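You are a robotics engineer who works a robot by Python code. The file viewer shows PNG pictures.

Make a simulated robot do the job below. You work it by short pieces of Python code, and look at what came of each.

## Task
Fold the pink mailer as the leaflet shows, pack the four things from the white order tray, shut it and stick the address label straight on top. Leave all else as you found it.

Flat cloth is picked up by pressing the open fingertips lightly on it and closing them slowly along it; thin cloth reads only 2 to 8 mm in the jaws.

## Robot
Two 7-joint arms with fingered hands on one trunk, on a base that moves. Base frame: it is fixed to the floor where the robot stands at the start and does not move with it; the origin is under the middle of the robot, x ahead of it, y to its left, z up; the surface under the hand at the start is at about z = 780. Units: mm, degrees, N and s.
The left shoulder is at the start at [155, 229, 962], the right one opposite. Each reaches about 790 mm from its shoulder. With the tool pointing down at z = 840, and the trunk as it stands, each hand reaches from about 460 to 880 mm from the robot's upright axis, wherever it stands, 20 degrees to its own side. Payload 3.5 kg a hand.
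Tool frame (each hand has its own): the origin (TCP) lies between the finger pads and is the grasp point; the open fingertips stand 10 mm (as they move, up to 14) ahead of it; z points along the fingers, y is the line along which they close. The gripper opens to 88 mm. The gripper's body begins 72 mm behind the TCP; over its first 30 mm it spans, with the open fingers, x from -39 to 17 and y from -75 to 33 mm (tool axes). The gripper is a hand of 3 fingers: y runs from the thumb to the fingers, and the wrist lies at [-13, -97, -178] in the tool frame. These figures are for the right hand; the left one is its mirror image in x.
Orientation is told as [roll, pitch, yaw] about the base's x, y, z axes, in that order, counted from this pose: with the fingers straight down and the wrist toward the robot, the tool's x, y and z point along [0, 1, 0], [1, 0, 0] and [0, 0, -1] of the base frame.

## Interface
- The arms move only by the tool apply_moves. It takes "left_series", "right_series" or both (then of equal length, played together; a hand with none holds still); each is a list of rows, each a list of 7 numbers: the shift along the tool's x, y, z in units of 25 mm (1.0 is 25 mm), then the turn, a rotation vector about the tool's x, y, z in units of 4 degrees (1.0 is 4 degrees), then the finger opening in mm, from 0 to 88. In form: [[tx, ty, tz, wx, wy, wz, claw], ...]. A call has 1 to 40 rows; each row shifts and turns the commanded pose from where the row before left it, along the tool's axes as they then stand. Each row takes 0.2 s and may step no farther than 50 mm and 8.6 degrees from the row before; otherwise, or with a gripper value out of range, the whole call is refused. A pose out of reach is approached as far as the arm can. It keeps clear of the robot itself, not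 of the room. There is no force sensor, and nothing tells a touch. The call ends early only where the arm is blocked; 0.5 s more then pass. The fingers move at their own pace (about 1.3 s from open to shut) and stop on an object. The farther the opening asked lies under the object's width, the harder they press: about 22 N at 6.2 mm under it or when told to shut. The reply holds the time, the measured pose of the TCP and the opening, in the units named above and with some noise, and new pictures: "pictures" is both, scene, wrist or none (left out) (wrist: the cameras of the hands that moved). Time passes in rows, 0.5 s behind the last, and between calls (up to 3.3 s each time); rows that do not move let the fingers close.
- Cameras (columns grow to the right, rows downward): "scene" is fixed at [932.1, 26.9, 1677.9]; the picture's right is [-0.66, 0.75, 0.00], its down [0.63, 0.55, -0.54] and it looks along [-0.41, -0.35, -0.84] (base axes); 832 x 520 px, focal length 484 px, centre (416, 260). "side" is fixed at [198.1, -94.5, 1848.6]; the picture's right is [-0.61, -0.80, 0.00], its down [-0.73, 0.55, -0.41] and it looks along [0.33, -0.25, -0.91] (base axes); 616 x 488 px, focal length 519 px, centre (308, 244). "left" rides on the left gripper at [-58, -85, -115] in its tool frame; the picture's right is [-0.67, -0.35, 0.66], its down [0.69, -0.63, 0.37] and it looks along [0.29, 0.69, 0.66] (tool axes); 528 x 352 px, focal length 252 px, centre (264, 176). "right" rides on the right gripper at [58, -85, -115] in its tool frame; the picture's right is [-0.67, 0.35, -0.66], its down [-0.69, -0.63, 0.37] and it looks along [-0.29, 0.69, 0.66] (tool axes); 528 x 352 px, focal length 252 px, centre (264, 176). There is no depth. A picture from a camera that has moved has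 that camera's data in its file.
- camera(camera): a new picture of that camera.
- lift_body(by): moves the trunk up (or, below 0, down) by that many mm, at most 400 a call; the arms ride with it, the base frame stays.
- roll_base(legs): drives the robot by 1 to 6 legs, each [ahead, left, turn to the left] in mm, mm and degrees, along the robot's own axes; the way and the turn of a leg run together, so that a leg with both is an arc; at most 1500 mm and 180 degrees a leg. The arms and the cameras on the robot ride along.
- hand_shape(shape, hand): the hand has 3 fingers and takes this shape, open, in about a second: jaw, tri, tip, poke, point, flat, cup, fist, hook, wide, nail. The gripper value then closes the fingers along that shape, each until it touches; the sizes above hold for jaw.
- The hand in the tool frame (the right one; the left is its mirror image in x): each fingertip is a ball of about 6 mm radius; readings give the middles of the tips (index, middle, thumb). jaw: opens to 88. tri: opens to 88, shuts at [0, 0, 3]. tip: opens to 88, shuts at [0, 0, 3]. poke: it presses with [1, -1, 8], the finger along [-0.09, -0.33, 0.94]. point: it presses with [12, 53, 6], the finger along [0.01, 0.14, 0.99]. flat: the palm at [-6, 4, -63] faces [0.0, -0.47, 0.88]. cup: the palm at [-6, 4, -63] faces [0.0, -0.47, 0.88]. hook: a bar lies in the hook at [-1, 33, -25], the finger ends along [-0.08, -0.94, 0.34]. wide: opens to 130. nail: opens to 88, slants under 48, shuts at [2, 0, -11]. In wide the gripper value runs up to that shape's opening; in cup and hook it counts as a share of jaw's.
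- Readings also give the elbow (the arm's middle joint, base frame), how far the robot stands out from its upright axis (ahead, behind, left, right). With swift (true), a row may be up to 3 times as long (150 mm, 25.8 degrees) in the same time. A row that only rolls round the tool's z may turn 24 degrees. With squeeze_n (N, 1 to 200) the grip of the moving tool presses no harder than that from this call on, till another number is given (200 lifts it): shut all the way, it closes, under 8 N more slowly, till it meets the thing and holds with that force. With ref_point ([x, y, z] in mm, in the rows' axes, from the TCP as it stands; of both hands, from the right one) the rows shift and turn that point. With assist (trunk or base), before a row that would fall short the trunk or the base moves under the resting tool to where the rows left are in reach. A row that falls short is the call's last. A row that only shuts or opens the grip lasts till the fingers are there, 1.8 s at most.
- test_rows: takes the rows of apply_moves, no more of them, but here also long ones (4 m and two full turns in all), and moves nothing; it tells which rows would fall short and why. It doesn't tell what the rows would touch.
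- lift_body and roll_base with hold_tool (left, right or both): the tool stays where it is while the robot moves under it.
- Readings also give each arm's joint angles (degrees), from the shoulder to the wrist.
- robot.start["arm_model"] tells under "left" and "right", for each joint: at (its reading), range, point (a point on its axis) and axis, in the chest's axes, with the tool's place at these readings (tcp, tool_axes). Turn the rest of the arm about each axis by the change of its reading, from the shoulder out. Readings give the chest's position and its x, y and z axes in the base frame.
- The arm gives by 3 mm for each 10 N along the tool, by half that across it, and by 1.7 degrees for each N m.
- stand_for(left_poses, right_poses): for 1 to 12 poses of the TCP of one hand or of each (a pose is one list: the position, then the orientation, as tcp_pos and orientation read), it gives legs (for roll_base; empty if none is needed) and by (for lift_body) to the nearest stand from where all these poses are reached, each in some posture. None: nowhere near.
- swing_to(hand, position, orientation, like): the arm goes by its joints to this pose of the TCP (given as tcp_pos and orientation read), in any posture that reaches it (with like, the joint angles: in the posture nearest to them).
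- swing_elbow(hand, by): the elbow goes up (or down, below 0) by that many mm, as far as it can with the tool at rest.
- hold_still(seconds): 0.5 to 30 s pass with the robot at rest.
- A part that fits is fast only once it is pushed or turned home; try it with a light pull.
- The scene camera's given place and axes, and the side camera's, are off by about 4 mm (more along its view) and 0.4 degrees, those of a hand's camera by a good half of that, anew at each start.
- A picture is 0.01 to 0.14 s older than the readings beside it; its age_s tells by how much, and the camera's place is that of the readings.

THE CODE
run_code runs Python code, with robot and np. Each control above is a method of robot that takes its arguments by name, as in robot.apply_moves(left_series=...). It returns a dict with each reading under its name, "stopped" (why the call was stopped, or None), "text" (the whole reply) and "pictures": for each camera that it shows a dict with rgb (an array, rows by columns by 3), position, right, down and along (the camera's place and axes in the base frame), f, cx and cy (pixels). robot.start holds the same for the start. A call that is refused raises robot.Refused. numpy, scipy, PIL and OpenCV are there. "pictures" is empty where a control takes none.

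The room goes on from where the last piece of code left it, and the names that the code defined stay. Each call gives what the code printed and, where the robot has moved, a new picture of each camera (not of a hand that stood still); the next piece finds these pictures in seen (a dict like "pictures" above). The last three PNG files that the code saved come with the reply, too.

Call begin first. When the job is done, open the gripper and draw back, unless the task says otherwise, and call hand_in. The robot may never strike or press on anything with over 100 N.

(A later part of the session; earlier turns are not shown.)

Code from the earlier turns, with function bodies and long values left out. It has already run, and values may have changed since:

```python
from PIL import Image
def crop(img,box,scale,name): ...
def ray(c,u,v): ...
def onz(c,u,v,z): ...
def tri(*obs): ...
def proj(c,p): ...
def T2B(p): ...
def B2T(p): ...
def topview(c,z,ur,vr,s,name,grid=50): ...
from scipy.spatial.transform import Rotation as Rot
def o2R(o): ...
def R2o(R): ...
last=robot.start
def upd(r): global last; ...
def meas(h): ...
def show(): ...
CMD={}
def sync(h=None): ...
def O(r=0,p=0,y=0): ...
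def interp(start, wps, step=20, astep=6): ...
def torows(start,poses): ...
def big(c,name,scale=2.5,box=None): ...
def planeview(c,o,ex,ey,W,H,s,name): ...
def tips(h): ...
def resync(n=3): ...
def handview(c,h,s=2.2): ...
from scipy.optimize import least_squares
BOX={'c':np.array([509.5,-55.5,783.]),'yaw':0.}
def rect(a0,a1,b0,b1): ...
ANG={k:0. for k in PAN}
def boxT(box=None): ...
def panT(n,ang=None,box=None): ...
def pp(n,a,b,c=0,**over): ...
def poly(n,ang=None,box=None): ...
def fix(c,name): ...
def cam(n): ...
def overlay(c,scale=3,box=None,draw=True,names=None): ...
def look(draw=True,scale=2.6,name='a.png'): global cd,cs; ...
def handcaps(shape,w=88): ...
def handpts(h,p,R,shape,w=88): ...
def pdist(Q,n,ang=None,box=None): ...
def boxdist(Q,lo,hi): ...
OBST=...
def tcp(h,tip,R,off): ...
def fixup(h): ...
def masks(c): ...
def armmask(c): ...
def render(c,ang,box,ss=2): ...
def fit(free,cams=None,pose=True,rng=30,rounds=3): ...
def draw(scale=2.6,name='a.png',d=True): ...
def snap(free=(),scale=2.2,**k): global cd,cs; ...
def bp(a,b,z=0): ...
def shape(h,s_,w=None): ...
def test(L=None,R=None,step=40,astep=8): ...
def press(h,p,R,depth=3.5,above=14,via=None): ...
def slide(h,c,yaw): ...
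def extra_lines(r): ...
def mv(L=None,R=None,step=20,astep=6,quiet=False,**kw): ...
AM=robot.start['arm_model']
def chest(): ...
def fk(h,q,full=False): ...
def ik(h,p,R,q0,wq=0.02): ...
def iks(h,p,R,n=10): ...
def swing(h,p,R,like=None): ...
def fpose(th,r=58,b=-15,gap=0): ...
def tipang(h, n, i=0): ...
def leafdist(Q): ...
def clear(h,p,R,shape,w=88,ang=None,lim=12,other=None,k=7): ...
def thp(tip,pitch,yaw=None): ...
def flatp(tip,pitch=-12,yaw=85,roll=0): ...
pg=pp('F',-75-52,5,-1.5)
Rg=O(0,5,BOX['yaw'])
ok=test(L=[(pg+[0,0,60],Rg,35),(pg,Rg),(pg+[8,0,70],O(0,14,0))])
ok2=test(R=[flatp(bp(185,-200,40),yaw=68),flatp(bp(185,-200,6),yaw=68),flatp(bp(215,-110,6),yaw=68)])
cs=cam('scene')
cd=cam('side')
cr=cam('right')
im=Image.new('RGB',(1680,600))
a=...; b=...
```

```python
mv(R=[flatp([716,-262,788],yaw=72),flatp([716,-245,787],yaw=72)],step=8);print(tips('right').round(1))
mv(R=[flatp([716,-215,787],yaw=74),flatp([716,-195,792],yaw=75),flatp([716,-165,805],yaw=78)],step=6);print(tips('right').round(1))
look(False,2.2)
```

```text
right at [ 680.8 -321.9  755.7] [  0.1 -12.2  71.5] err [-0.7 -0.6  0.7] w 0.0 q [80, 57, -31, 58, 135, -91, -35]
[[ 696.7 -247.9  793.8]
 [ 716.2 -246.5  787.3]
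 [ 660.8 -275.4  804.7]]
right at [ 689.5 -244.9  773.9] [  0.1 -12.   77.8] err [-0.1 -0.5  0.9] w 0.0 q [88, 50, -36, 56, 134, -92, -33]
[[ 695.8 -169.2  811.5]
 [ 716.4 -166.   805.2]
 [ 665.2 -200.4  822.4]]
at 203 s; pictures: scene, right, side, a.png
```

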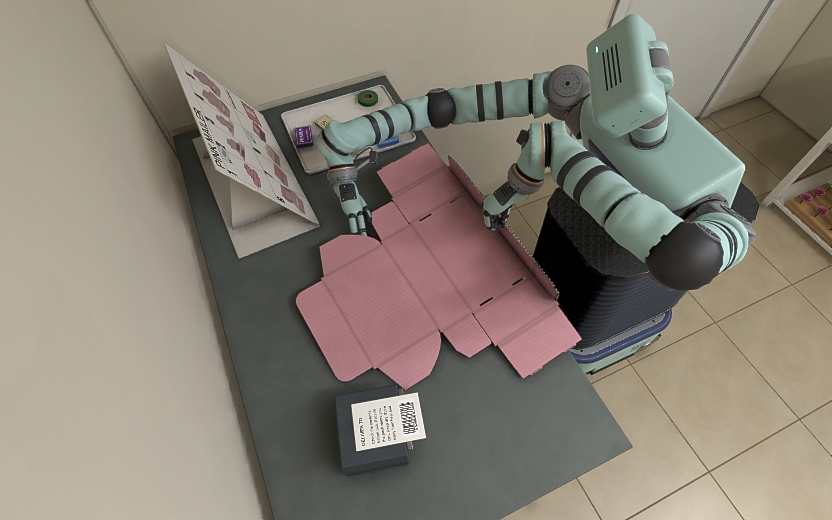

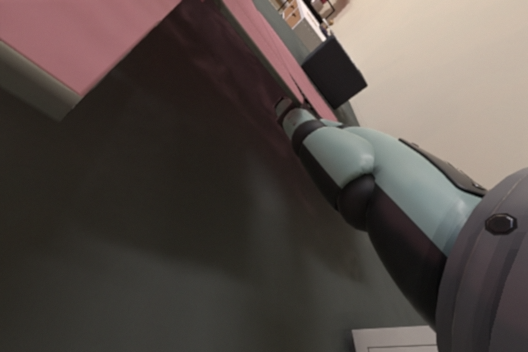

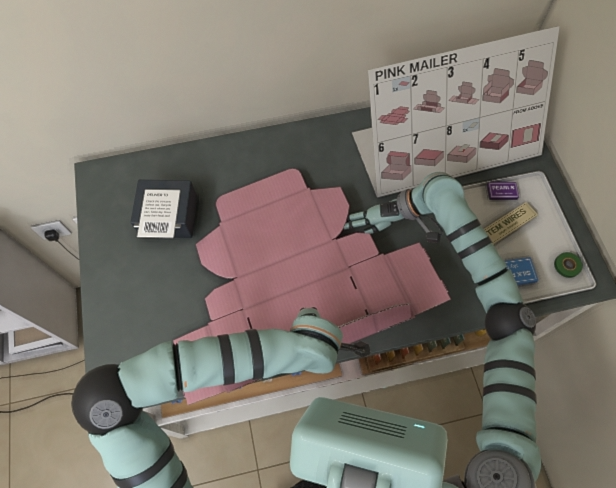

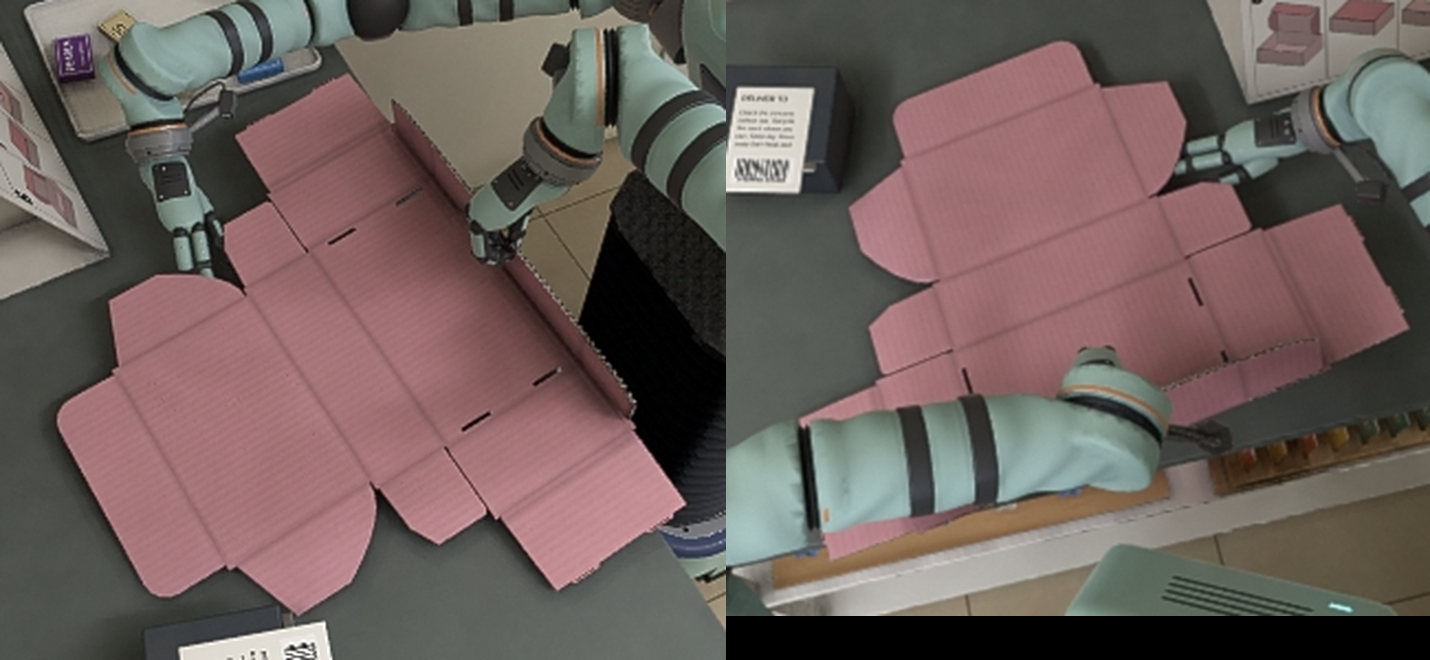

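```python
mv(R=[flatp([716,-170,788],yaw=78,pitch=-16)],L=[(CMD['left'][0]+[-4,0,-30],O(0,10,-5)),(CMD['left'][0]+[-8,0,-60],O(0,5,-6))],step=6,astep=1.5)
BOX['yaw']=2;ANG['B']=10;ANG['DR']=10
snap(['F','B','lid','DR'])
```

```text
left at [433.5 -58.5 840.9] [ 0.   5.  -6.2] err [0.2 2.5 1.8] w 0.1 q [144, 50, -93, 128, 109, -90, 132]
right at [ 689.8 -249.1  750.1] [  0.1 -15.9  77.8] err [-0.3 -2.1 -0.2] w 0.0 q [84, 48, -33, 54, 135, -90, -39]
fit 5941 {'u': 506.8, 'v': -62.8, 'yaw': 4.3, 'F': 90.1, 'B': 8.1, 'lid': 7.5, 'DR': 19.4}
at 206 s; pictures: scene, right, left, side, a.png
```

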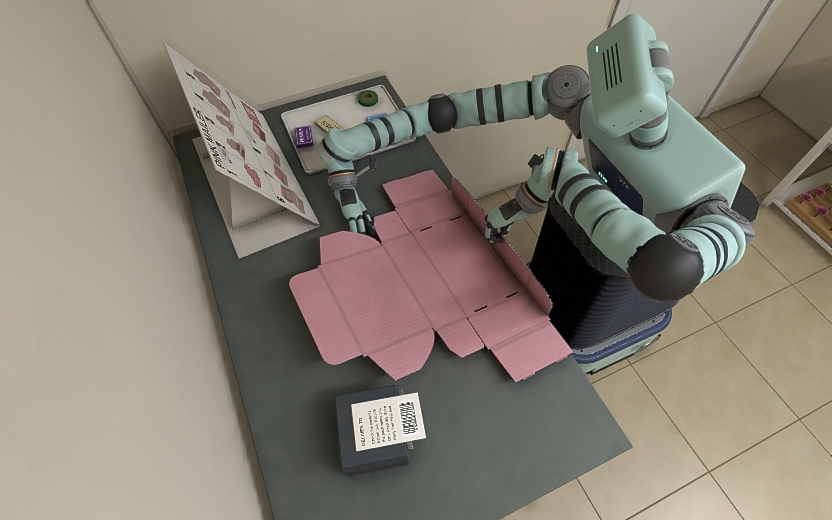

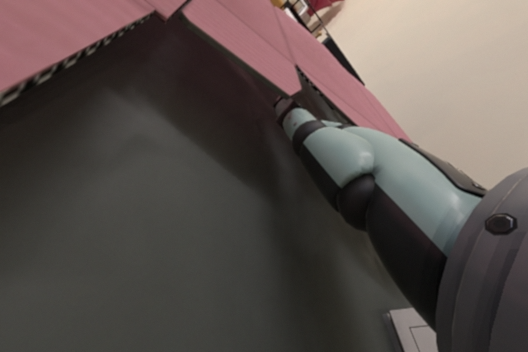

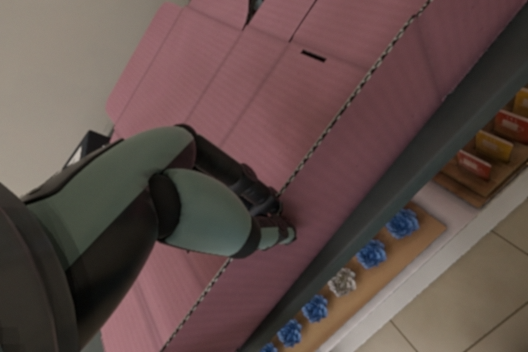

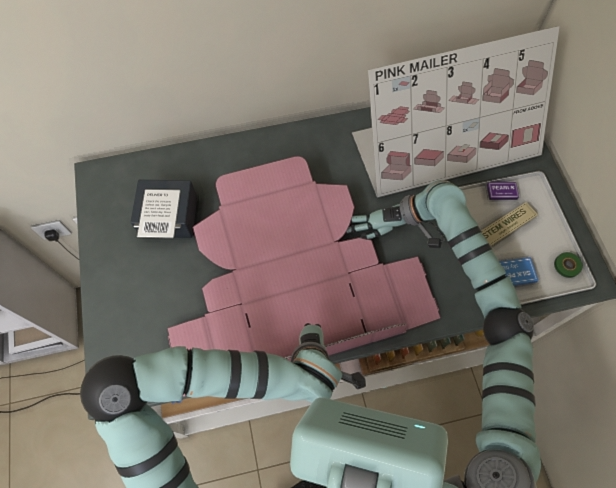

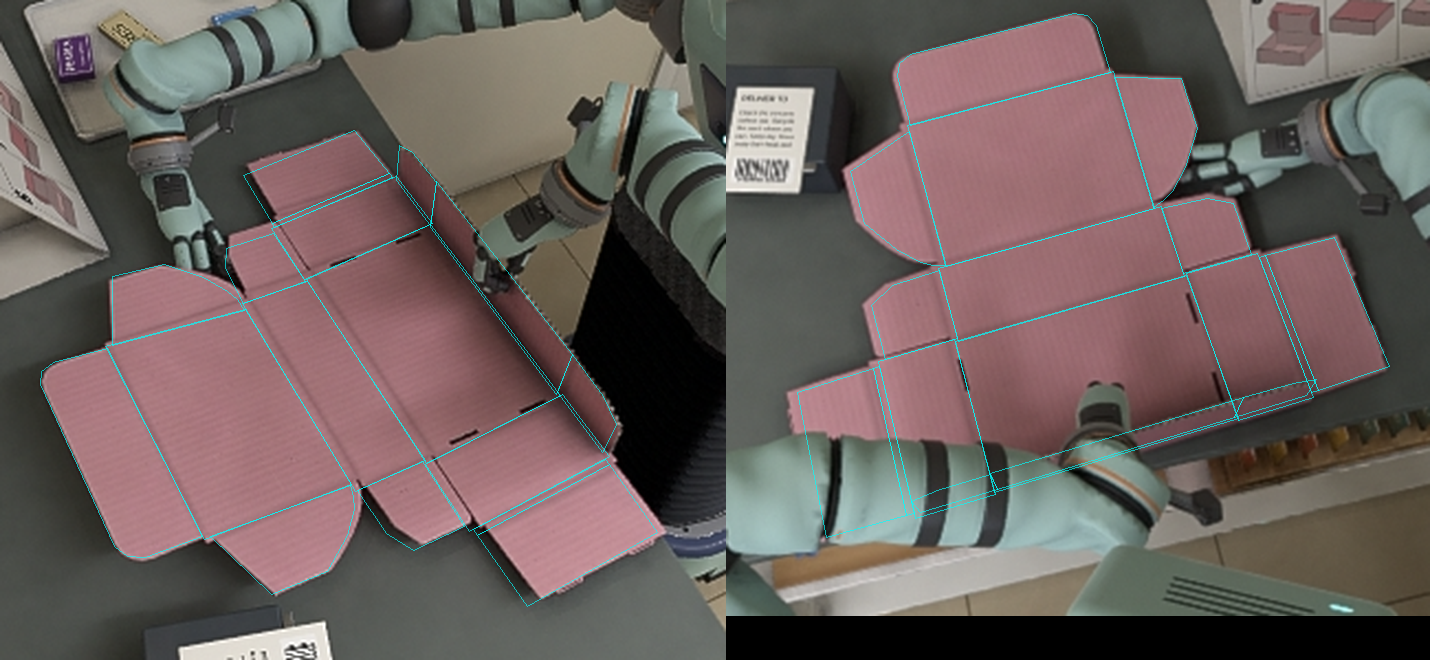

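```python
mv(L=[(CMD['left'][0]+[-1,9,-2],O(0,5,-7)),(CMD['left'][0]+[-2,9,-7],O(0,5,-6))],step=4)
mv(L=[(None,None,35)],squeeze_n=200)
mv(L=[(CMD['left'][0]+[4,0,60],),([520,-30,900],O(0,0,-75),60)],step=25);fixup('left')
RL=O(0,0,-75);pL=bp(5,0,9.5)
mv(L=[(pL+[0,0,35],RL)]);fixup('left')
mv(L=[(pL+[0,0,-5],RL)],step=5);print(tips('left').round(1))
snap(['F','B','lid','DR'])
```

```text
left at [432.  -50.7 839.7] [ 0.   4.8 -6.4] err [0.7 1.3 7.6] w 0.1 q [144, 51, -93, 130, 108, -90, 132]
left at [431.5 -50.2 833.8] [ 0.3  5.2 -5.7] err [0.1 1.8 1.7] w 34.8 q [143, 51, -94, 130, 108, -90, 134]
left at [521.2 -28.  902.2] [ -0.2  -0.3 -75. ] err [1.2 2.  2.2] w 58.9 q [116, 62, -63, 104, 129, -77, 17]
left at [509.4 -63.2 824.5] [ -0.    0.3 -74.8] err [-2.3 -0.8 -3. ] w 58.9 q [110, 56, -67, 109, 114, -69, 22]
left at [513.  -61.6 791.9] [  0.1  -0.4 -75.3] err [1.2 0.8 4.4] w 59.2 q [105, 56, -67, 109, 109, -65, 20]
[[517.  -98.2 789.8]
 [531.1 -95.7 788.9]
 [503.2 -26.1 789.3]]
fit 4922 {'u': 503.8, 'v': -49.5, 'yaw': 5.0, 'F': 95.7, 'B': 5.6, 'lid': 3.8, 'DR': 10.0}
at 216 s; pictures: scene, left, side, a.png
```

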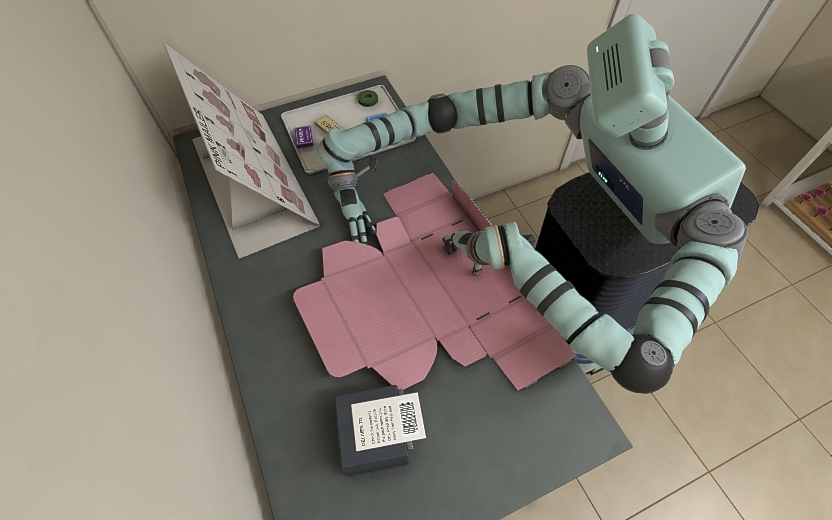

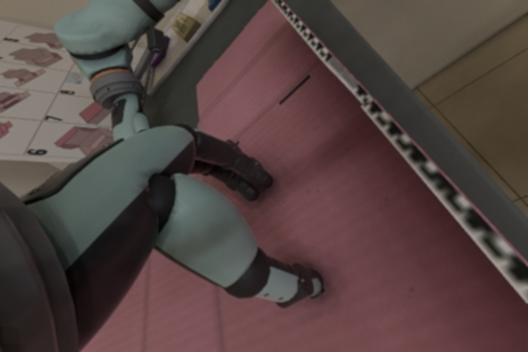

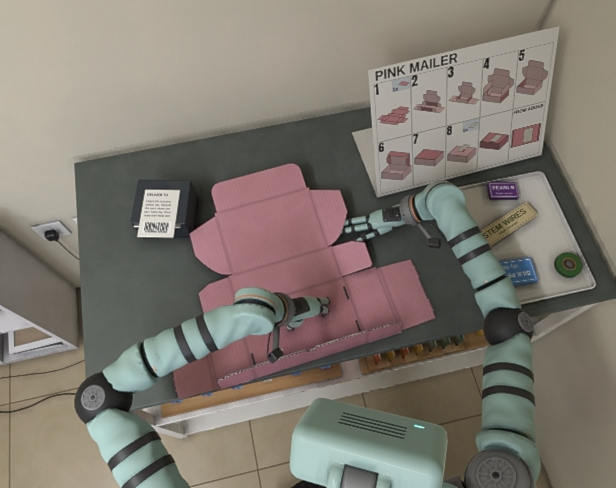

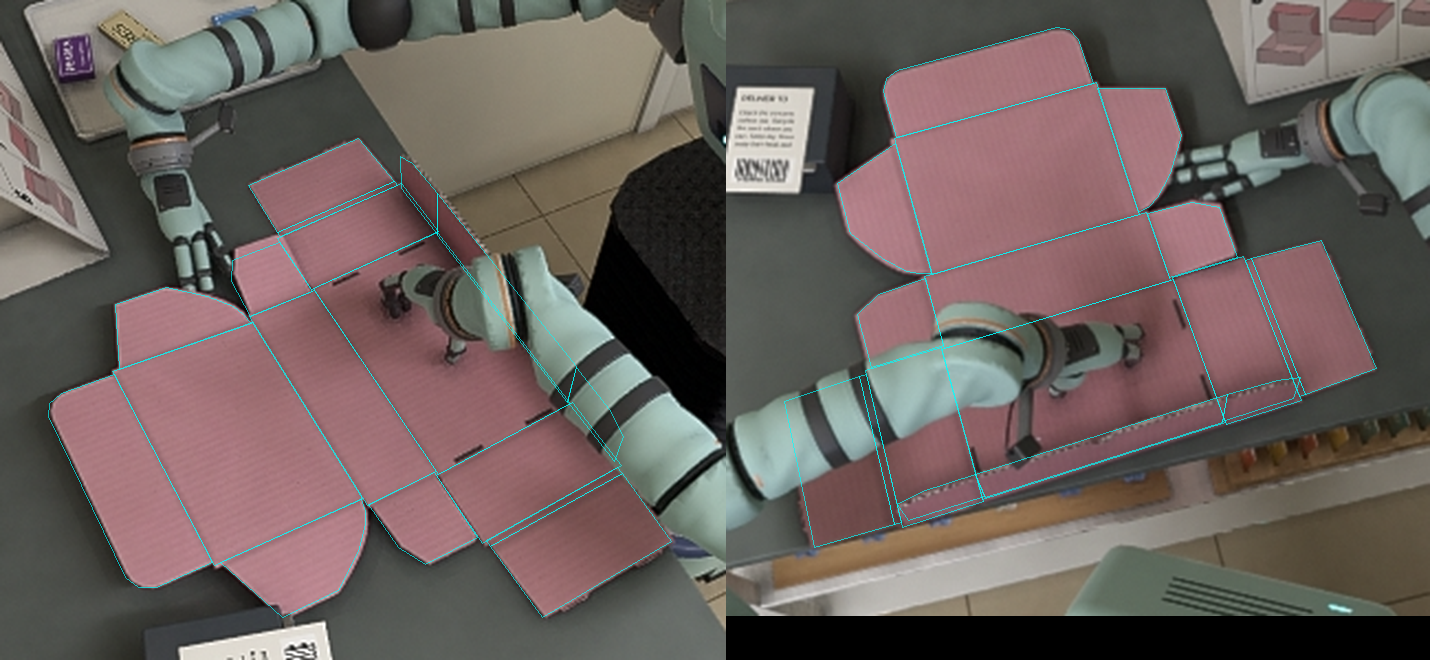

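```python
def mind(h,p,R,shape_,w,ang,names):
    a=dict(ANG);a.update(ang);N,Q,Rr=handpts(h,p,R,shape_,w)
    return min(float((pdist(Q,n,a)-Rr).min()) for n in names)
def bpose(B):
    r=np.interp(B,[10,40,70,90],[145,150,135,115]);b=np.interp(B,[10,40,70,100],[-110,-90,-70,-55])
    yaw=np.interp(B,[10,40,70,100,125],[80,88,100,102,98])+BOX['yaw']-3;pitch=np.interp(B,[10,30,80,120],[-16,-24,-18,-8])
    ang={'B':B,'lid':np.interp(B,[0,30],[4,12]),'DR':np.interp(B,[0,20,70,90],[12,20,10,0])}
    for g in np.arange(70,5,-1.):
        q=flatp(pp('lid',75+r,b,-g,**ang),pitch,yaw)
        if mind('right',*q,'flat',88,ang,['lid','B','DR','BeR'])<0.5: break
    return q,ang,g
ANG['lid']=0;ANG['DR']=0
Lq=(meas('left')[0],meas('left')[1])
for B in[10,20,30,45,60,75,90,100,110,120]:
    q,ang,g=bpose(B);print(B,g,q[0].round(),clear('right',*q,'flat',ang=ang,other=('left',*Lq,'jaw',60),k=4),'| L',clear('left',*Lq,'jaw',60,ang=ang,lim=30,k=20).replace('base/','b/').split('table')[0][-1:], round(mind('left',*Lq,'jaw',60,ang,['lid','B','DL','BeL','tuck'])))
test(R=[bpose(B)[0] for B in[15,30,45,60,75,90,100,110,120]])
```

```text
10 30.0 [ 716. -218.  750.] table/mid2:-0.7 DR/idx0:0.3 DR/idx1:2.6 DR/thb2:3.1 | L   46
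20 32.0 [ 718. -210.  772.] DR/thb2:0.5 DR/idx0:4.1 DR/idx1:5.1 DR/thb1:5.2 | L   46
30 38.0 [ 717. -201.  792.] DR/thb2:-0.4 DR/thb1:5.5 DR/idx0:8.5 DR/idx1:9.4 | L   46
45 47.0 [ 710. -194.  824.] DR/thb2:0.2 DR/thb1:6.6 DR/thb0:10.6 | L   45
60 48.0 [ 688. -189.  850.] DR/thb2:-0.4 DR/thb1:7.2 lid/thb2:11.7 | L   45
75 47.0 [ 660. -183.  865.] DR/thb2:0.5 lid/thb2:6.4 DR/thb1:8.7 | L   45
90 43.0 [ 626. -181.  867.] DR/thb2:-0.1 lid/thb2:1.1 DR/thb1:7.0 | L   -4
100 38.0 [ 600. -180.  873.] lid/thb2:0.2 DR/thb2:0.3 DR/thb1:7.9 | L   -43
110 33.0 [ 572. -184.  873.] lid/thb2:0.2 DR/thb2:0.8 DR/thb1:7.9 lid/idx2:11.4 | L   -34
120 26.0 [ 544. -187.  866.] lid/thb2:-0.2 DR/thb2:1.3 lid/idx2:6.7 DR/thb1:7.5 | L   -16
10 rows: ['right hand would fall short: row 3 (row 3: the arm is stretched; short by 15.0 mm and 3.0 degrees; another posture of the arm reaches the last pose; with assist the robot looks for a place from which the rows are in reach)']
at 216 s; pictures: scene, side
```

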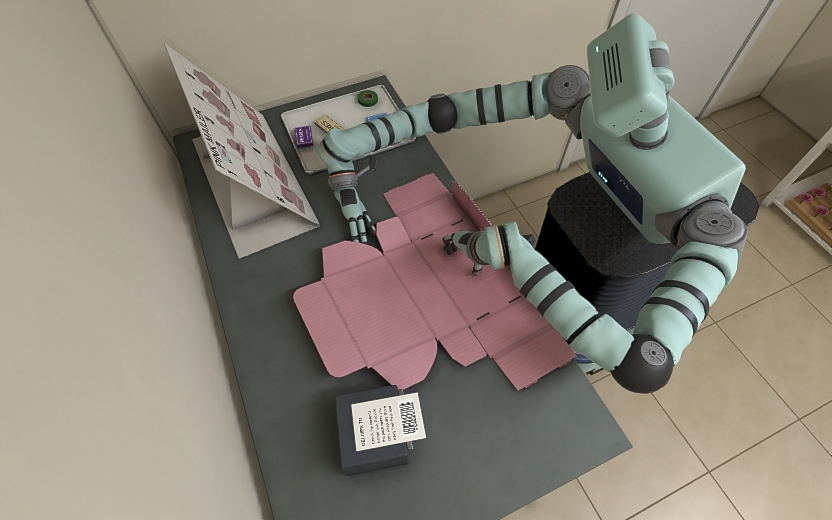

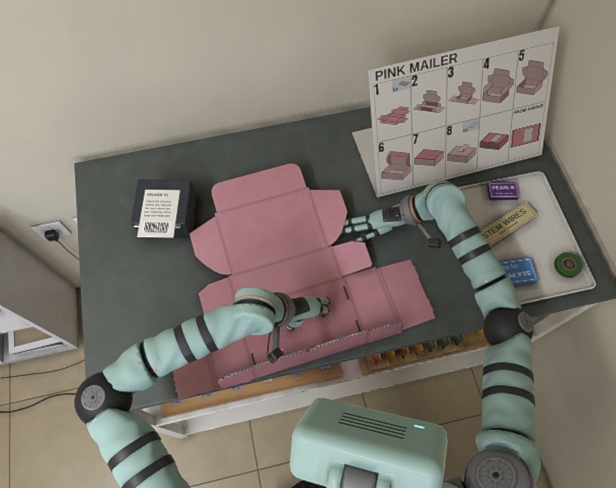

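```python
def bpose(B):
    r=np.interp(B,[10,40,70,90],[142,140,132,115]);b=np.interp(B,[10,40,70,100],[-110,-90,-65,-45])
    yaw=np.interp(B,[10,45,75,100,125],[76,80,96,100,98])+BOX['yaw']-3;pitch=np.interp(B,[10,30,80,120],[-16,-22,-18,-8])
    ang={'B':B,'lid':np.interp(B,[0,30],[4,10]),'DR':np.interp(B,[0,20,70,90],[12,18,8,0])}
    for g in np.arange(70,5,-1.):
        q=flatp(pp('lid',75+r,b,-g,**ang),pitch,yaw)
        if mind('right',*q,'flat',88,ang,['lid','B','DR','BeR'])<0.5: break
    return q,ang,g
path=[bpose(B)[0] for B in np.arange(15,81,5)]
if test(R=path):
    mv(R=path[:7],step=8)
    ANG.update(bpose(45)[1]);snap(['B','lid','DR'])
```

```text
14 rows: ['every row is in reach']
right at [ 699.2 -192.   810.3] [  0.  -20.7  81.7] err [-0.5  0.  -0.8] w 80.4 q [92, 43, -32, 50, 137, -94, -36]
fit 4736 {'u': 496.8, 'v': -41.0, 'yaw': 14.8, 'B': 30.0, 'lid': 10.0, 'DR': 31.8}
at 220 s; pictures: scene, right, side, a.png
```

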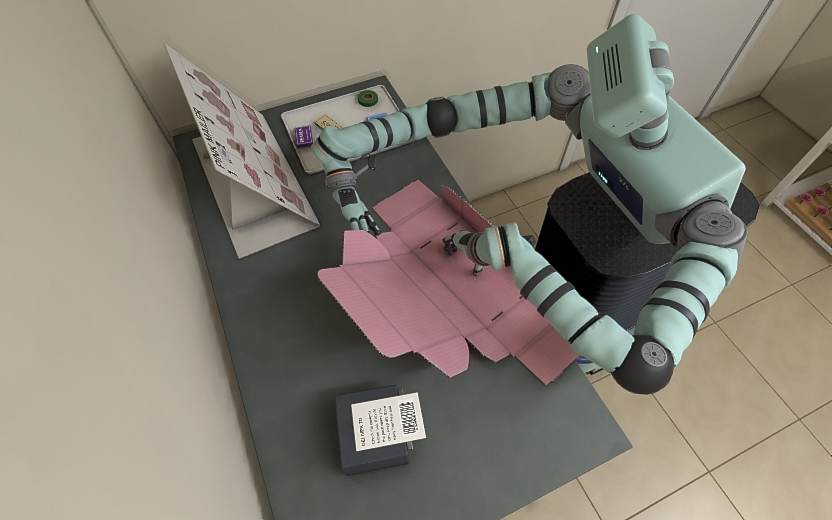

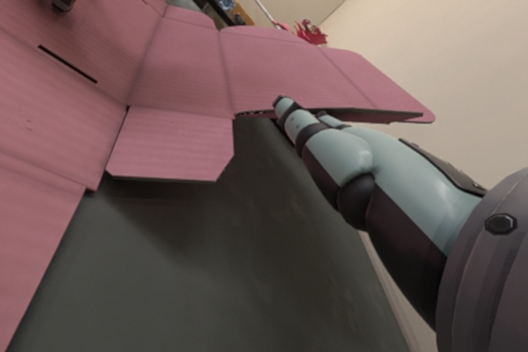

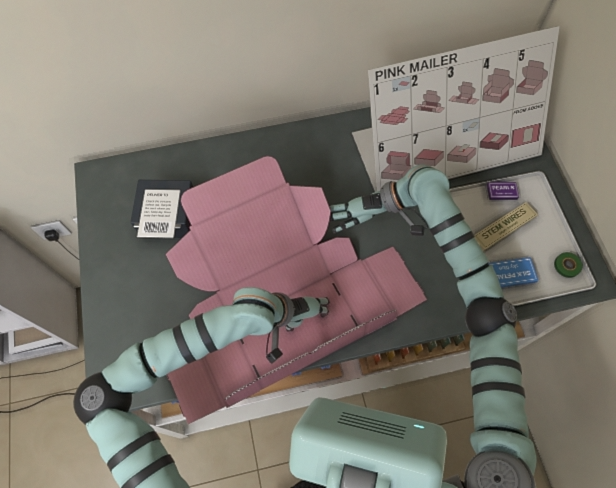

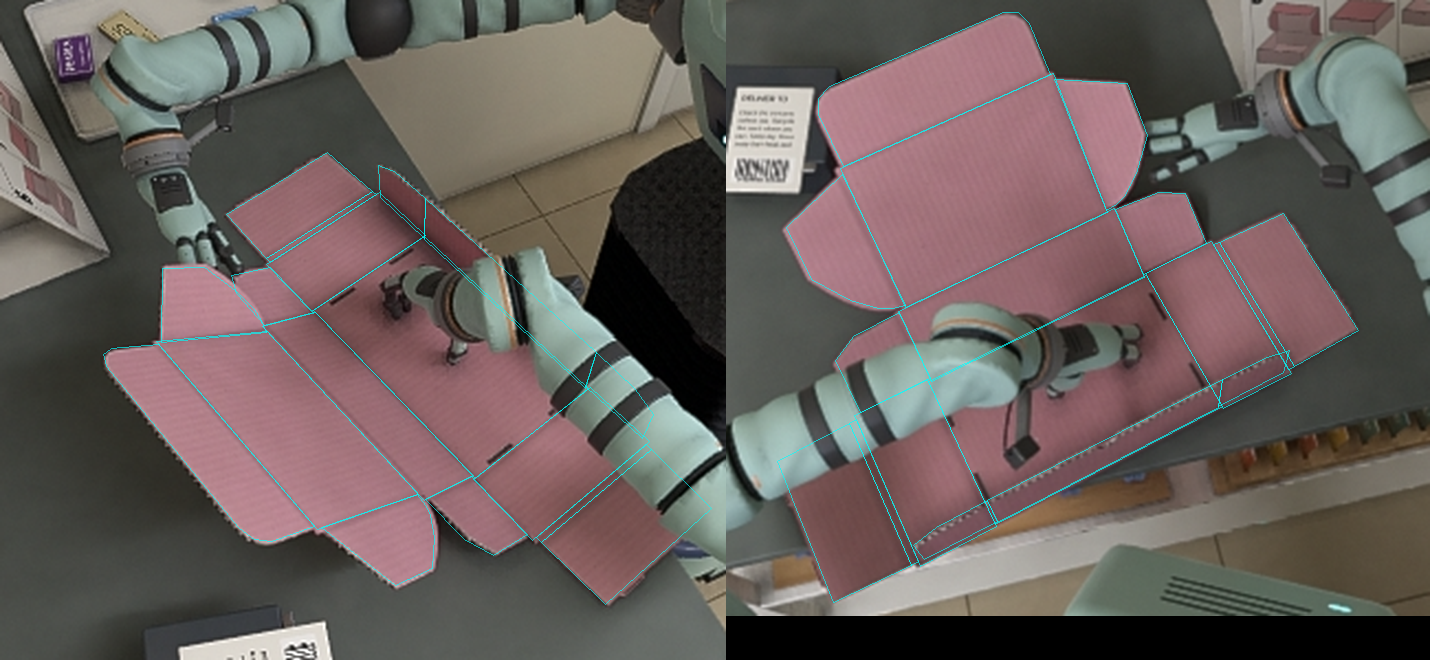

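```python
print(tips('left').round(1),last['left_fingertips'],meas('left')[0]-CMD['left'][0])
cl=CMD['left']
upd(robot.roll_base(legs=[[70,0,0]],hold_tool='both'));sync('right');show()
print(tips('left').round(1),meas('left')[0]-cl[0])
snap(['B','lid','DR'])
def bpose(B,dr=None):
    r=np.interp(B,[30,70,90],[140,132,115]);b=np.interp(B,[30,70,100],[-45,-35,-30])
    yaw=np.interp(B,[30,75,100,125],[88,96,98,98])+BOX['yaw'];pitch=np.interp(B,[30,50,80,120],[-33,-33,-20,-8])
    ang={'B':B,'lid':10,'DR':np.interp(B,[30,50],[10,3])}
    for g in np.arange(70,5,-1.):
        q=flatp(pp('lid',75+r,b,-g,**ang),pitch,yaw)
        if mind('right',*q,'flat',88,ang,['lid','B','DR','BeR'])<0.5: break
    return q,ang,g
Lq=meas('left')
for B in[30,40,50,60,70,80]:
    q,ang,g=bpose(B);print(B,g,q[0].round(),clear('right',*q,'flat',ang=ang,lim=25,k=9),'| L',round(mind('left',*Lq,'jaw',60,ang,['lid','B','DL','BeL','tuck'])))
test(R=[bpose(B)[0] for B in[30,40,50,60,70,80]])
```

```text
[[514.4 -95.8 790.8]
 [527.4 -92.  790.3]
 [500.3 -25.4 790.5]] [[-4.8, 34.9, 2.6], [8.8, 34.6, 3.1], [-0.4, -36.8, 2.3]] [-1.66398441  1.5694654   5.6       ]
left [512.  -63.1 793.1] [  0.2  -0.6 -75.5] w 58.6 jaw elb [465. 324. 964.] q [106.  59. -68. 125. 101. -64.  35.]
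right [ 699.4 -192.1  810.3] [ -0.  -20.8  81.7] w 80.4 flat elb [ 438. -465.  862.] q [ 80.  54. -31.  79. 136. -83. -27.]
t 222.7 base [11.9, -71.5, -24.7] [ 41. -60.   0.] trunk [-49.0, 406.0] out [703.0, 247.0, 443.0, 481.0]
[[516.4 -98.9 791.3]
 [530.3 -97.2 789.7]
 [503.7 -26.7 791. ]] [ 0.27463665 -0.73091466  5.6       ]
fit 4631 {'u': 496.7, 'v': -39.5, 'yaw': 15.1, 'B': 28.8, 'lid': 13.7, 'DR': 33.0}
30 38.0 [720. -94. 773.] leaf/wrist:-7.2 lid/thb2:0.0 lid/thb1:3.7 DR/thb1:3.8 DR/thb2:4.3 DR/thb0:7.2 DR/idx0:8.4 lid/idx0:8.4 DR/palm:9.2 | L 51
40 43.0 [713. -94. 792.] lid/thb2:0.3 leaf/wrist:3.0 lid/thb1:4.7 DR/thb1:4.9 DR/thb2:5.4 DR/thb0:7.9 lid/idx0:13.3 DR/palm:13.7 DR/idx0:13.8 | L 51
50 46.0 [703. -94. 810.] lid/thb2:-0.0 lid/thb1:5.0 DR/thb1:5.5 DR/thb2:6.0 DR/thb0:8.2 leaf/wrist:16.5 lid/idx0:17.0 DR/palm:17.5 lid/thb0:17.7 | L 51
60 49.0 [691. -99. 831.] lid/thb2:-0.2 lid/thb1:5.0 DR/thb1:6.0 DR/thb2:6.5 DR/thb0:8.7 lid/thb0:16.9 lid/idx0:20.4 DR/palm:21.0 lid/idx1:21.1 | L 51
70 50.0 [ 676. -105.  851.] lid/thb2:0.2 lid/thb1:5.9 DR/thb1:7.4 DR/thb2:7.9 DR/thb0:10.5 lid/thb0:16.7 lid/idx1:22.9 lid/idx0:23.4 lid/idx2:23.4 | L 50
80 48.0 [ 655. -113.  861.] lid/thb2:-0.3 lid/thb1:5.9 DR/thb1:8.3 DR/thb2:8.8 DR/thb0:11.7 lid/thb0:16.4 lid/idx2:21.8 lid/idx1:22.5 lid/idx0:24.7 | L 18
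9 rows: ['every row is in reach']
at 223 s; pictures: scene, side, a.png
```

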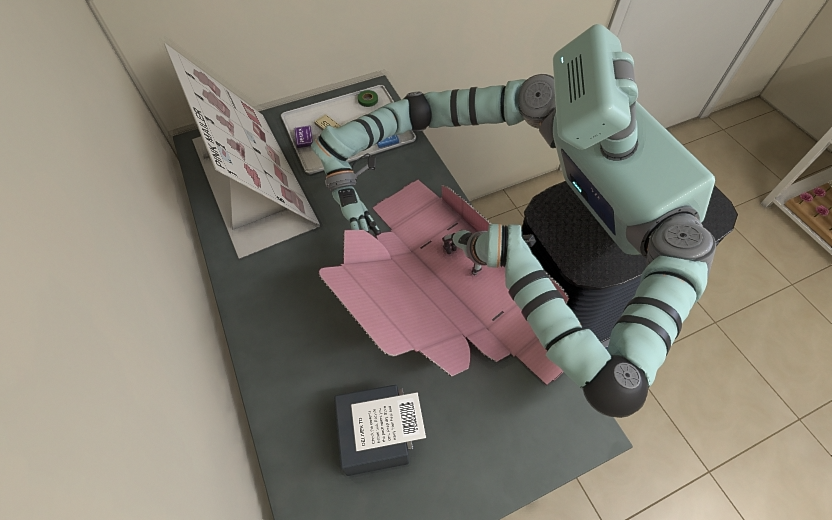

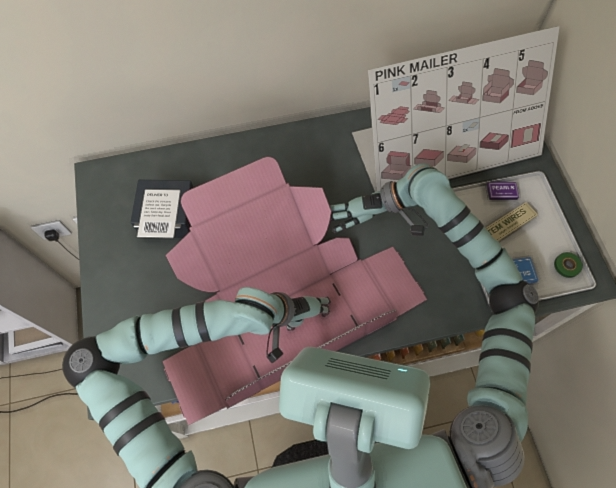

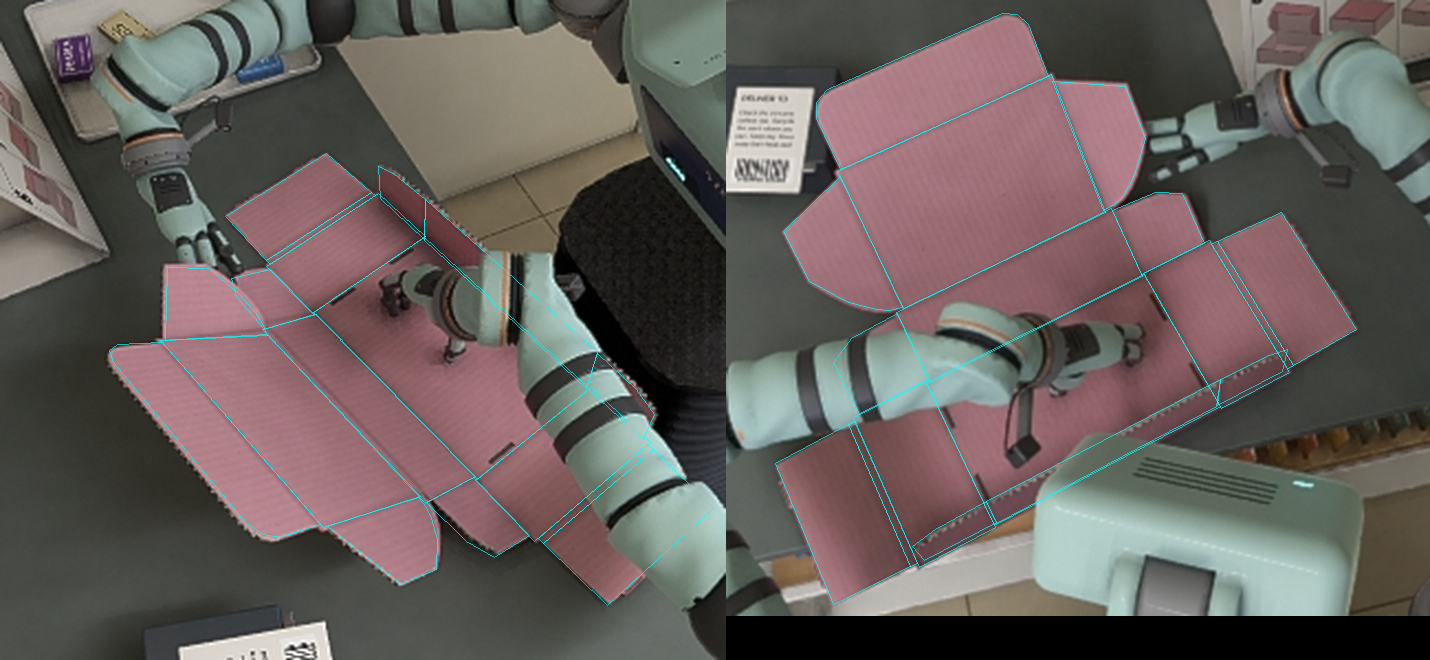

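```python
def bpose(B,dr=None):
    r=np.interp(B,[30,70,90],[135,128,115]);b=np.interp(B,[30,70,100],[-50,-40,-35])
    yaw=np.interp(B,[30,45,60,80,125],[76,82,90,96,98])+BOX['yaw'];pitch=np.interp(B,[30,50,80,120],[-33,-33,-20,-8])
    ang={'B':B,'lid':10,'DR':np.interp(B,[30,60],[18,3])}
    for g in np.arange(70,5,-1.):
        q=flatp(pp('lid',75+r,b,-g,**ang),pitch,yaw)
        if mind('right',*q,'flat',88,ang,['lid','B','DR','BeR'])<0.5: break
    return q,ang,g
for B in[30,40,50,60]:
    q,ang,g=bpose(B);print(B,g,q[0].round(),clear('right',*q,'flat',ang=ang,lim=40,k=40).count('leaf'),[x for x in clear('right',*q,'flat',ang=ang,lim=40,k=60).split() if x[:4] in('leaf','tabl','tray')])
mv(L=[(CMD['left'][0]+[0,0,-2.5],)],step=3);print(tips('left')[:,2].round(1))
p_,R_,_=CMD['right'];q0=bpose(32)[0];print(p_,q0[0])
mv(R=[(p_+[0,0,-22],q0[1]),q0]+[bpose(B)[0] for B in(36,40,45,50,55)],step=8,astep=3)
ANG.update(bpose(55)[1]);snap(['B','lid','DR'])
```

```text
30 44.0 [708. -99. 765.] 1 ['table/cam:13.0', 'table/flange:14.6', 'table/thb0:25.3', 'table/palm:27.0', 'leaf/wrist:30.9', 'table/wrist:32.1', 'table/thb1:33.6', 'table/thb2:34.9', 'table/mid2:36.6', 'table/idx2:38.3']
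40 48.0 [704. -99. 785.] 1 ['table/cam:32.4', 'leaf/wrist:33.3', 'table/flange:34.0']
50 51.0 [698. -99. 803.] 1 ['leaf/wrist:35.8']
60 52.0 [ 690. -105.  826.] 0 []
left at [512.2 -62.7 793.2] [  0.3  -1.  -75.5] err [ 0.4 -0.3  8.2] w 59.3 q [106, 60, -68, 125, 101, -64, 35]
[791.6 790.6 790.9]
[ 699.3732394 -192.1336046  810.3      ] [707.20977593 -98.60453103 769.16116255]
STOPPED: stopped in row 5 (right hand): the arm was blocked; the commanded pose is now the measured one
NOTE ['stopped in row 5 (right hand): the arm was blocked; the commanded pose is now the measured one']
right at [ 700.5 -191.6  798.5] [  0.6 -27.   86.2] err [0. 0. 0.] w 80.5 q [78, 51, -28, 74, 143, -87, -35]
Traceback (most recent call last):
  File "code44", line 14, in <module>
    mv(R=[(p_+[0,0,-22],q0[1]),q0]+[bpose(B)[0] for B in(36,40,45,50,55)],step=8,astep=3)
    ~~^^^^^^^^^^^^^^^^^^^^^^^^^^^^^^^^^^^^^^^^^^^^^^^^^^^^^^^^^^^^^^^^^^^^^^^^^^^^^^^^^^^
  File "code24", line 25, in mv
    if not ok: raise RuntimeError('move cut short')
               ^^^^^^^^^^^^^^^^^^^^^^^^^^^^^^^^^^^^
RuntimeError: move cut short
at 225 s; pictures: scene, right, side
```

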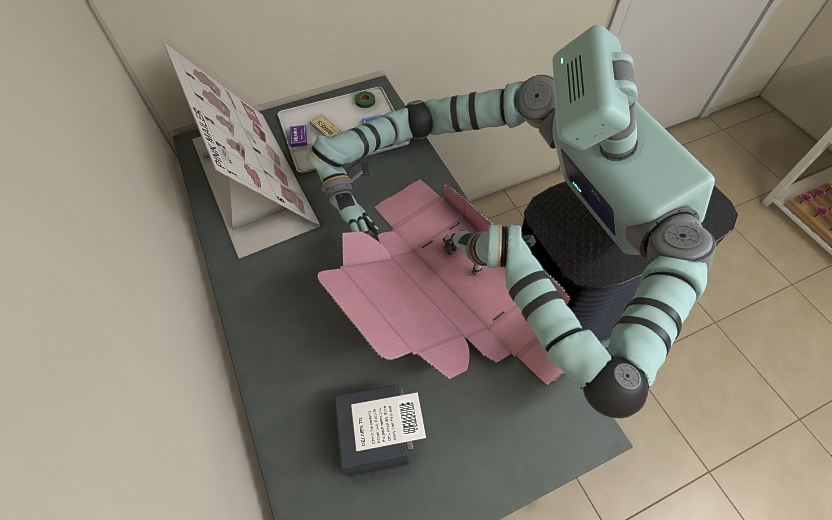

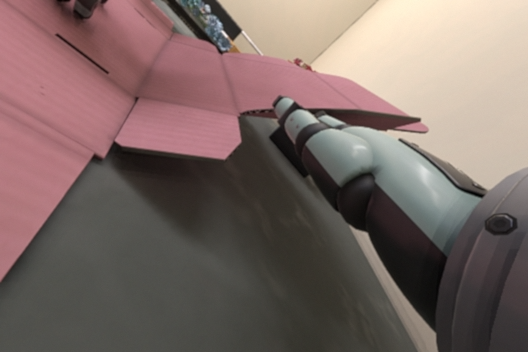

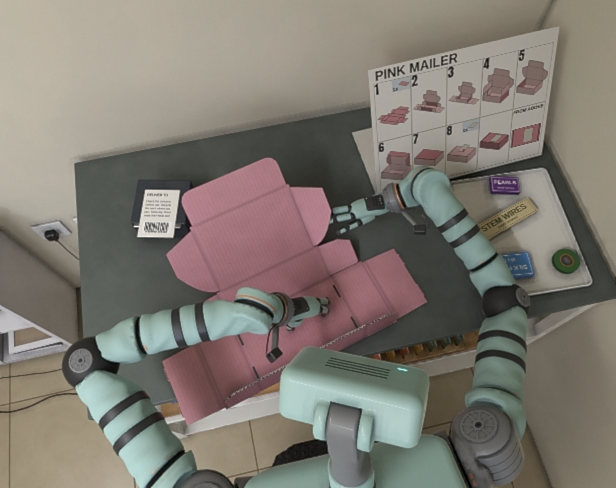

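```python
show()
r=upd(robot.swing_elbow(hand='right',by=110));print(extra_lines(r));sync('right');show()
cs=cam('scene');cd=cam('side')
topview(cs,790,(380,820),(-760,-300),1.6,'a.png')
```

```text
left [512.  -61.6 791.6] [  0.1  -0.6 -75.4] w 57.3 jaw elb [465. 323. 966.] q [106.  60. -68. 125. 102. -64.  35.]
right [ 700.5 -191.6  798.5] [  0.6 -27.   86.2] w 80.5 flat elb [ 437. -457.  845.] q [ 78.  51. -28.  74. 143. -87. -35.]
t 224.9 base [11.9, -71.4, -24.7] [ 41. -60.   0.] trunk [-49.0, 405.0] out [720.0, 246.0, 444.0, 472.0]
['right hand out of reach, approached as far as the arm can: row 1']
left [511.8 -60.8 794.1] [  0.2  -0.7 -75.5] w 58.6 jaw elb [464. 323. 967.] q [106.  60. -68. 125. 101. -64.  35.]
right [ 700.4 -191.2  799. ] [  0.4 -26.9  86.2] w 0.2 flat elb [ 437. -480.  914.] q [ 90.  62. -57.  74. 162. -71. -52.]
t 226.5 base [11.9, -71.4, -24.7] [ 41. -60.   0.] trunk [-49.0, 405.0] out [718.0, 246.0, 445.0, 486.0]
at 227 s; pictures: scene, right, side, a.png
```

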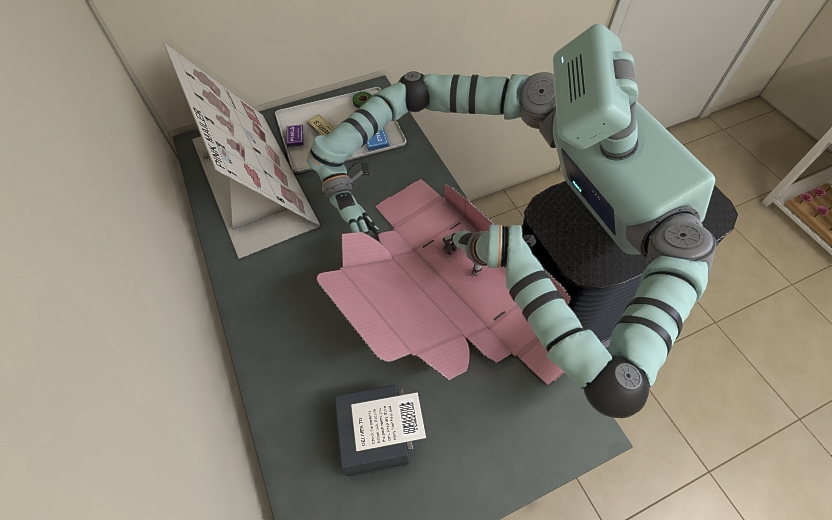

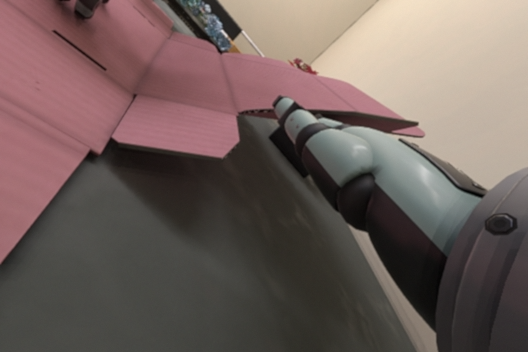

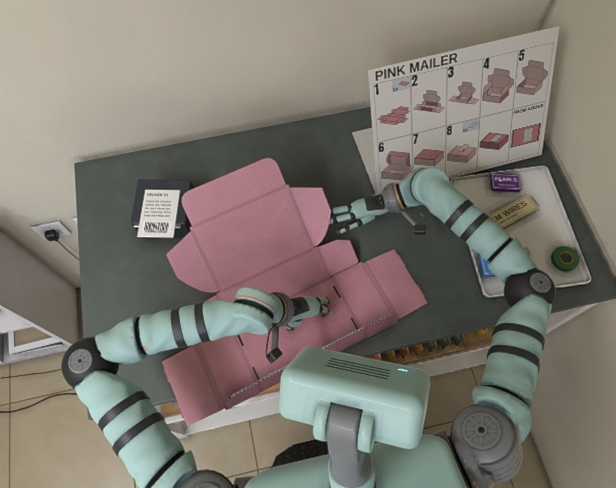

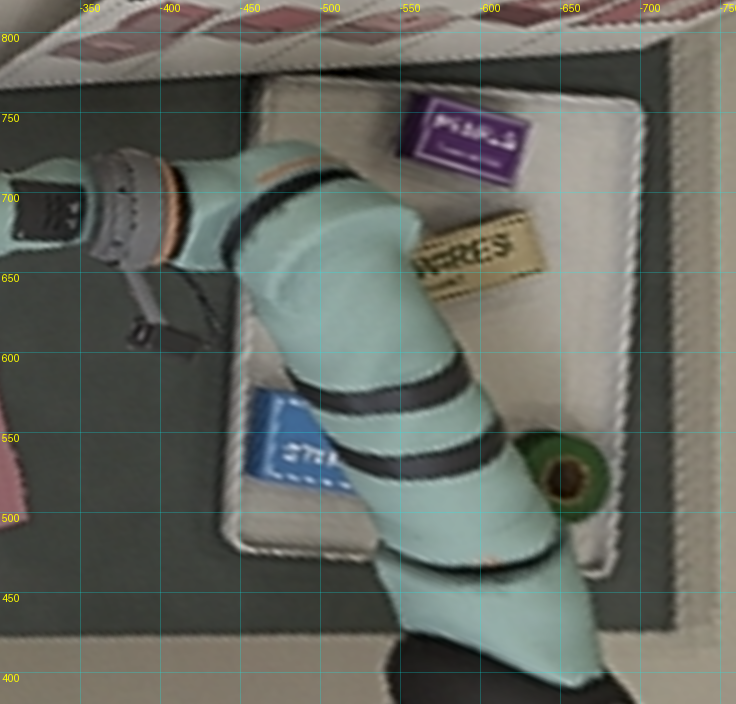

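```python
OBST['tray']=((445,-705,780),(775,-440,830))
def armcheck(h,poses,names=()):
    lo,hi=np.array(AM[h]['range']).T;out=[]
    for mode in('keep','mid'):
        q=np.array(last[h+'_joint angles'],float);worst=(1e9,);zs=[]
        for k,pz in enumerate(poses):
            ref=q if mode=='keep' else q+0.35*((lo+hi)/2-q)
            qn,e=ik(h,pz[0],pz[1],q,0.02)
            if mode=='mid':
                o=least_squares(lambda x:np.r_[fk(h,x)[0]-pz[0],np.degrees(Rot.from_matrix(fk(h,x)[1]@pz[1].T).as_rotvec())*3,(x-ref)*0.02],qn,bounds=(lo+2,hi-2),max_nfev=30);qn=o.x
            q=qn;pts=fk(h,q,True)[2];Q=np.vstack([np.linspace(pts[1],pts[3],10),np.linspace(pts[3],pts[5],12)]);zs.append(int(pts[3][2]))
            ds={n:boxdist(Q,*OBST[n]).min()-58 for n in OBST};ds['leaf']=leafdist(Q).min()-50;ds['wall']=Q[:,1].min()+725-58
            ang=dict(ANG);ang.update(pz[3] if len(pz)>3 else {})
            for n in names: ds[n]=pdist(Q,n,ang).min()-50
            n=min(ds,key=ds.get)
            if ds[n]<worst[0]: worst=(round(ds[n]),n,k)
            if e>3: zs[-1]=-zs[-1]
        print(h,mode,'worst',worst,'elbow z',zs)
def bpose(B,dr=None):
    r=np.interp(B,[30,70,90],[145,135,115]);b=np.interp(B,[30,70,100],[-50,-40,-35])
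    yaw=np.interp(B,[30,45,60,80,125],[72,78,86,94,98])+BOX['yaw'];pitch=np.interp(B,[30,50,80,120],[-26,-24,-15,-8])
    ang={'B':B,'lid':10,'DR':np.interp(B,[30,45,65],[30,20,3])}
    for g in np.arange(80,5,-1.):
        q=flatp(pp('lid',75+r,b,-g,**ang),pitch,yaw)
        if mind('right',*q,'flat',88,ang,['lid','B','DR','BeR'])<0.5: break
    return q,ang,g
pth=[bpose(B)[0] for B in(40,45,50,55,60,70,80)]
print([p[0].round().tolist() for p in pth]);armcheck('right',pth);test(R=pth)
print([[x for x in clear('right',*q,'flat',lim=40,k=60).split() if x[:4] in('leaf','tabl','tray')] for q in pth])
```

```text
[[711.0, -103.0, 797.0], [707.0, -104.0, 808.0], [703.0, -105.0, 819.0], [699.0, -107.0, 830.0], [693.0, -110.0, 842.0], [677.0, -115.0, 861.0], [656.0, -121.0, 869.0]]
right keep worst (28, 'tray', 0) elbow z [911, 917, 924, 928, 933, 942, 945]
right mid worst (-2, 'tray', 0) elbow z [863, 848, 847, 855, 864, 881, 890]
9 rows: ['every row is in reach']
[[], [], [], [], [], [], []]
at 227 s; pictures: scene, side
```

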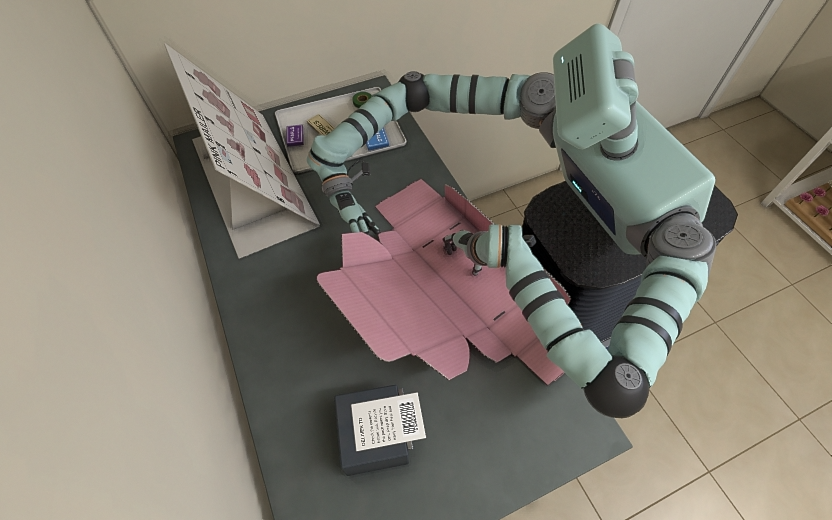

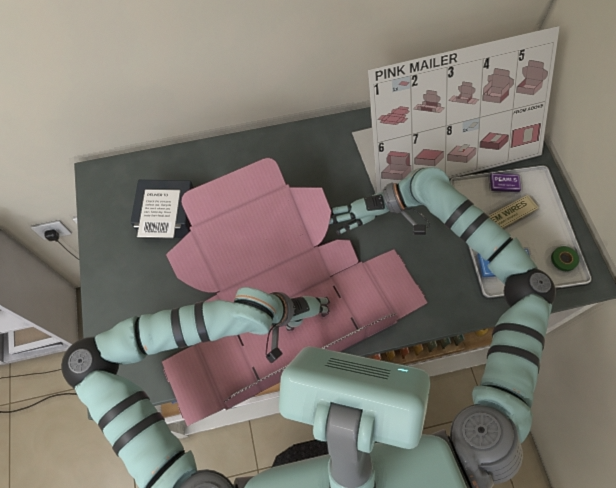

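```python
snap(['B','lid','DR'])
def local(n,Q): T=panT(n);return ((np.atleast_2d(Q)-T[:3,3])@T[:3,:3]).round(1)
print('DR',local('DR',tips('right')));print('lid',local('lid',tips('right')))
print(clear('right',*meas('right'),'flat',lim=20,k=12))
```

```text
fit 4656 {'u': 492.7, 'v': -39.0, 'yaw': 14.4, 'B': 28.8, 'lid': 8.7, 'DR': 24.9}
DR [[ 197.2 -136.8   -6.4]
 [ 214.9 -130.   -15. ]
 [ 171.8 -172.7    3.1]]
lid [[ 197.2 -136.2    6.2]
 [ 214.9 -133.7   -4.5]
 [ 171.8 -164.7   29.9]]
DR/idx1:-4.3 DR/idx2:-3.8 DR/idx0:0.1 DR/mid0:6.5 DR/mid1:7.5 DR/mid2:8.1 DR/thb2:17.5
at 227 s; pictures: a.png
```

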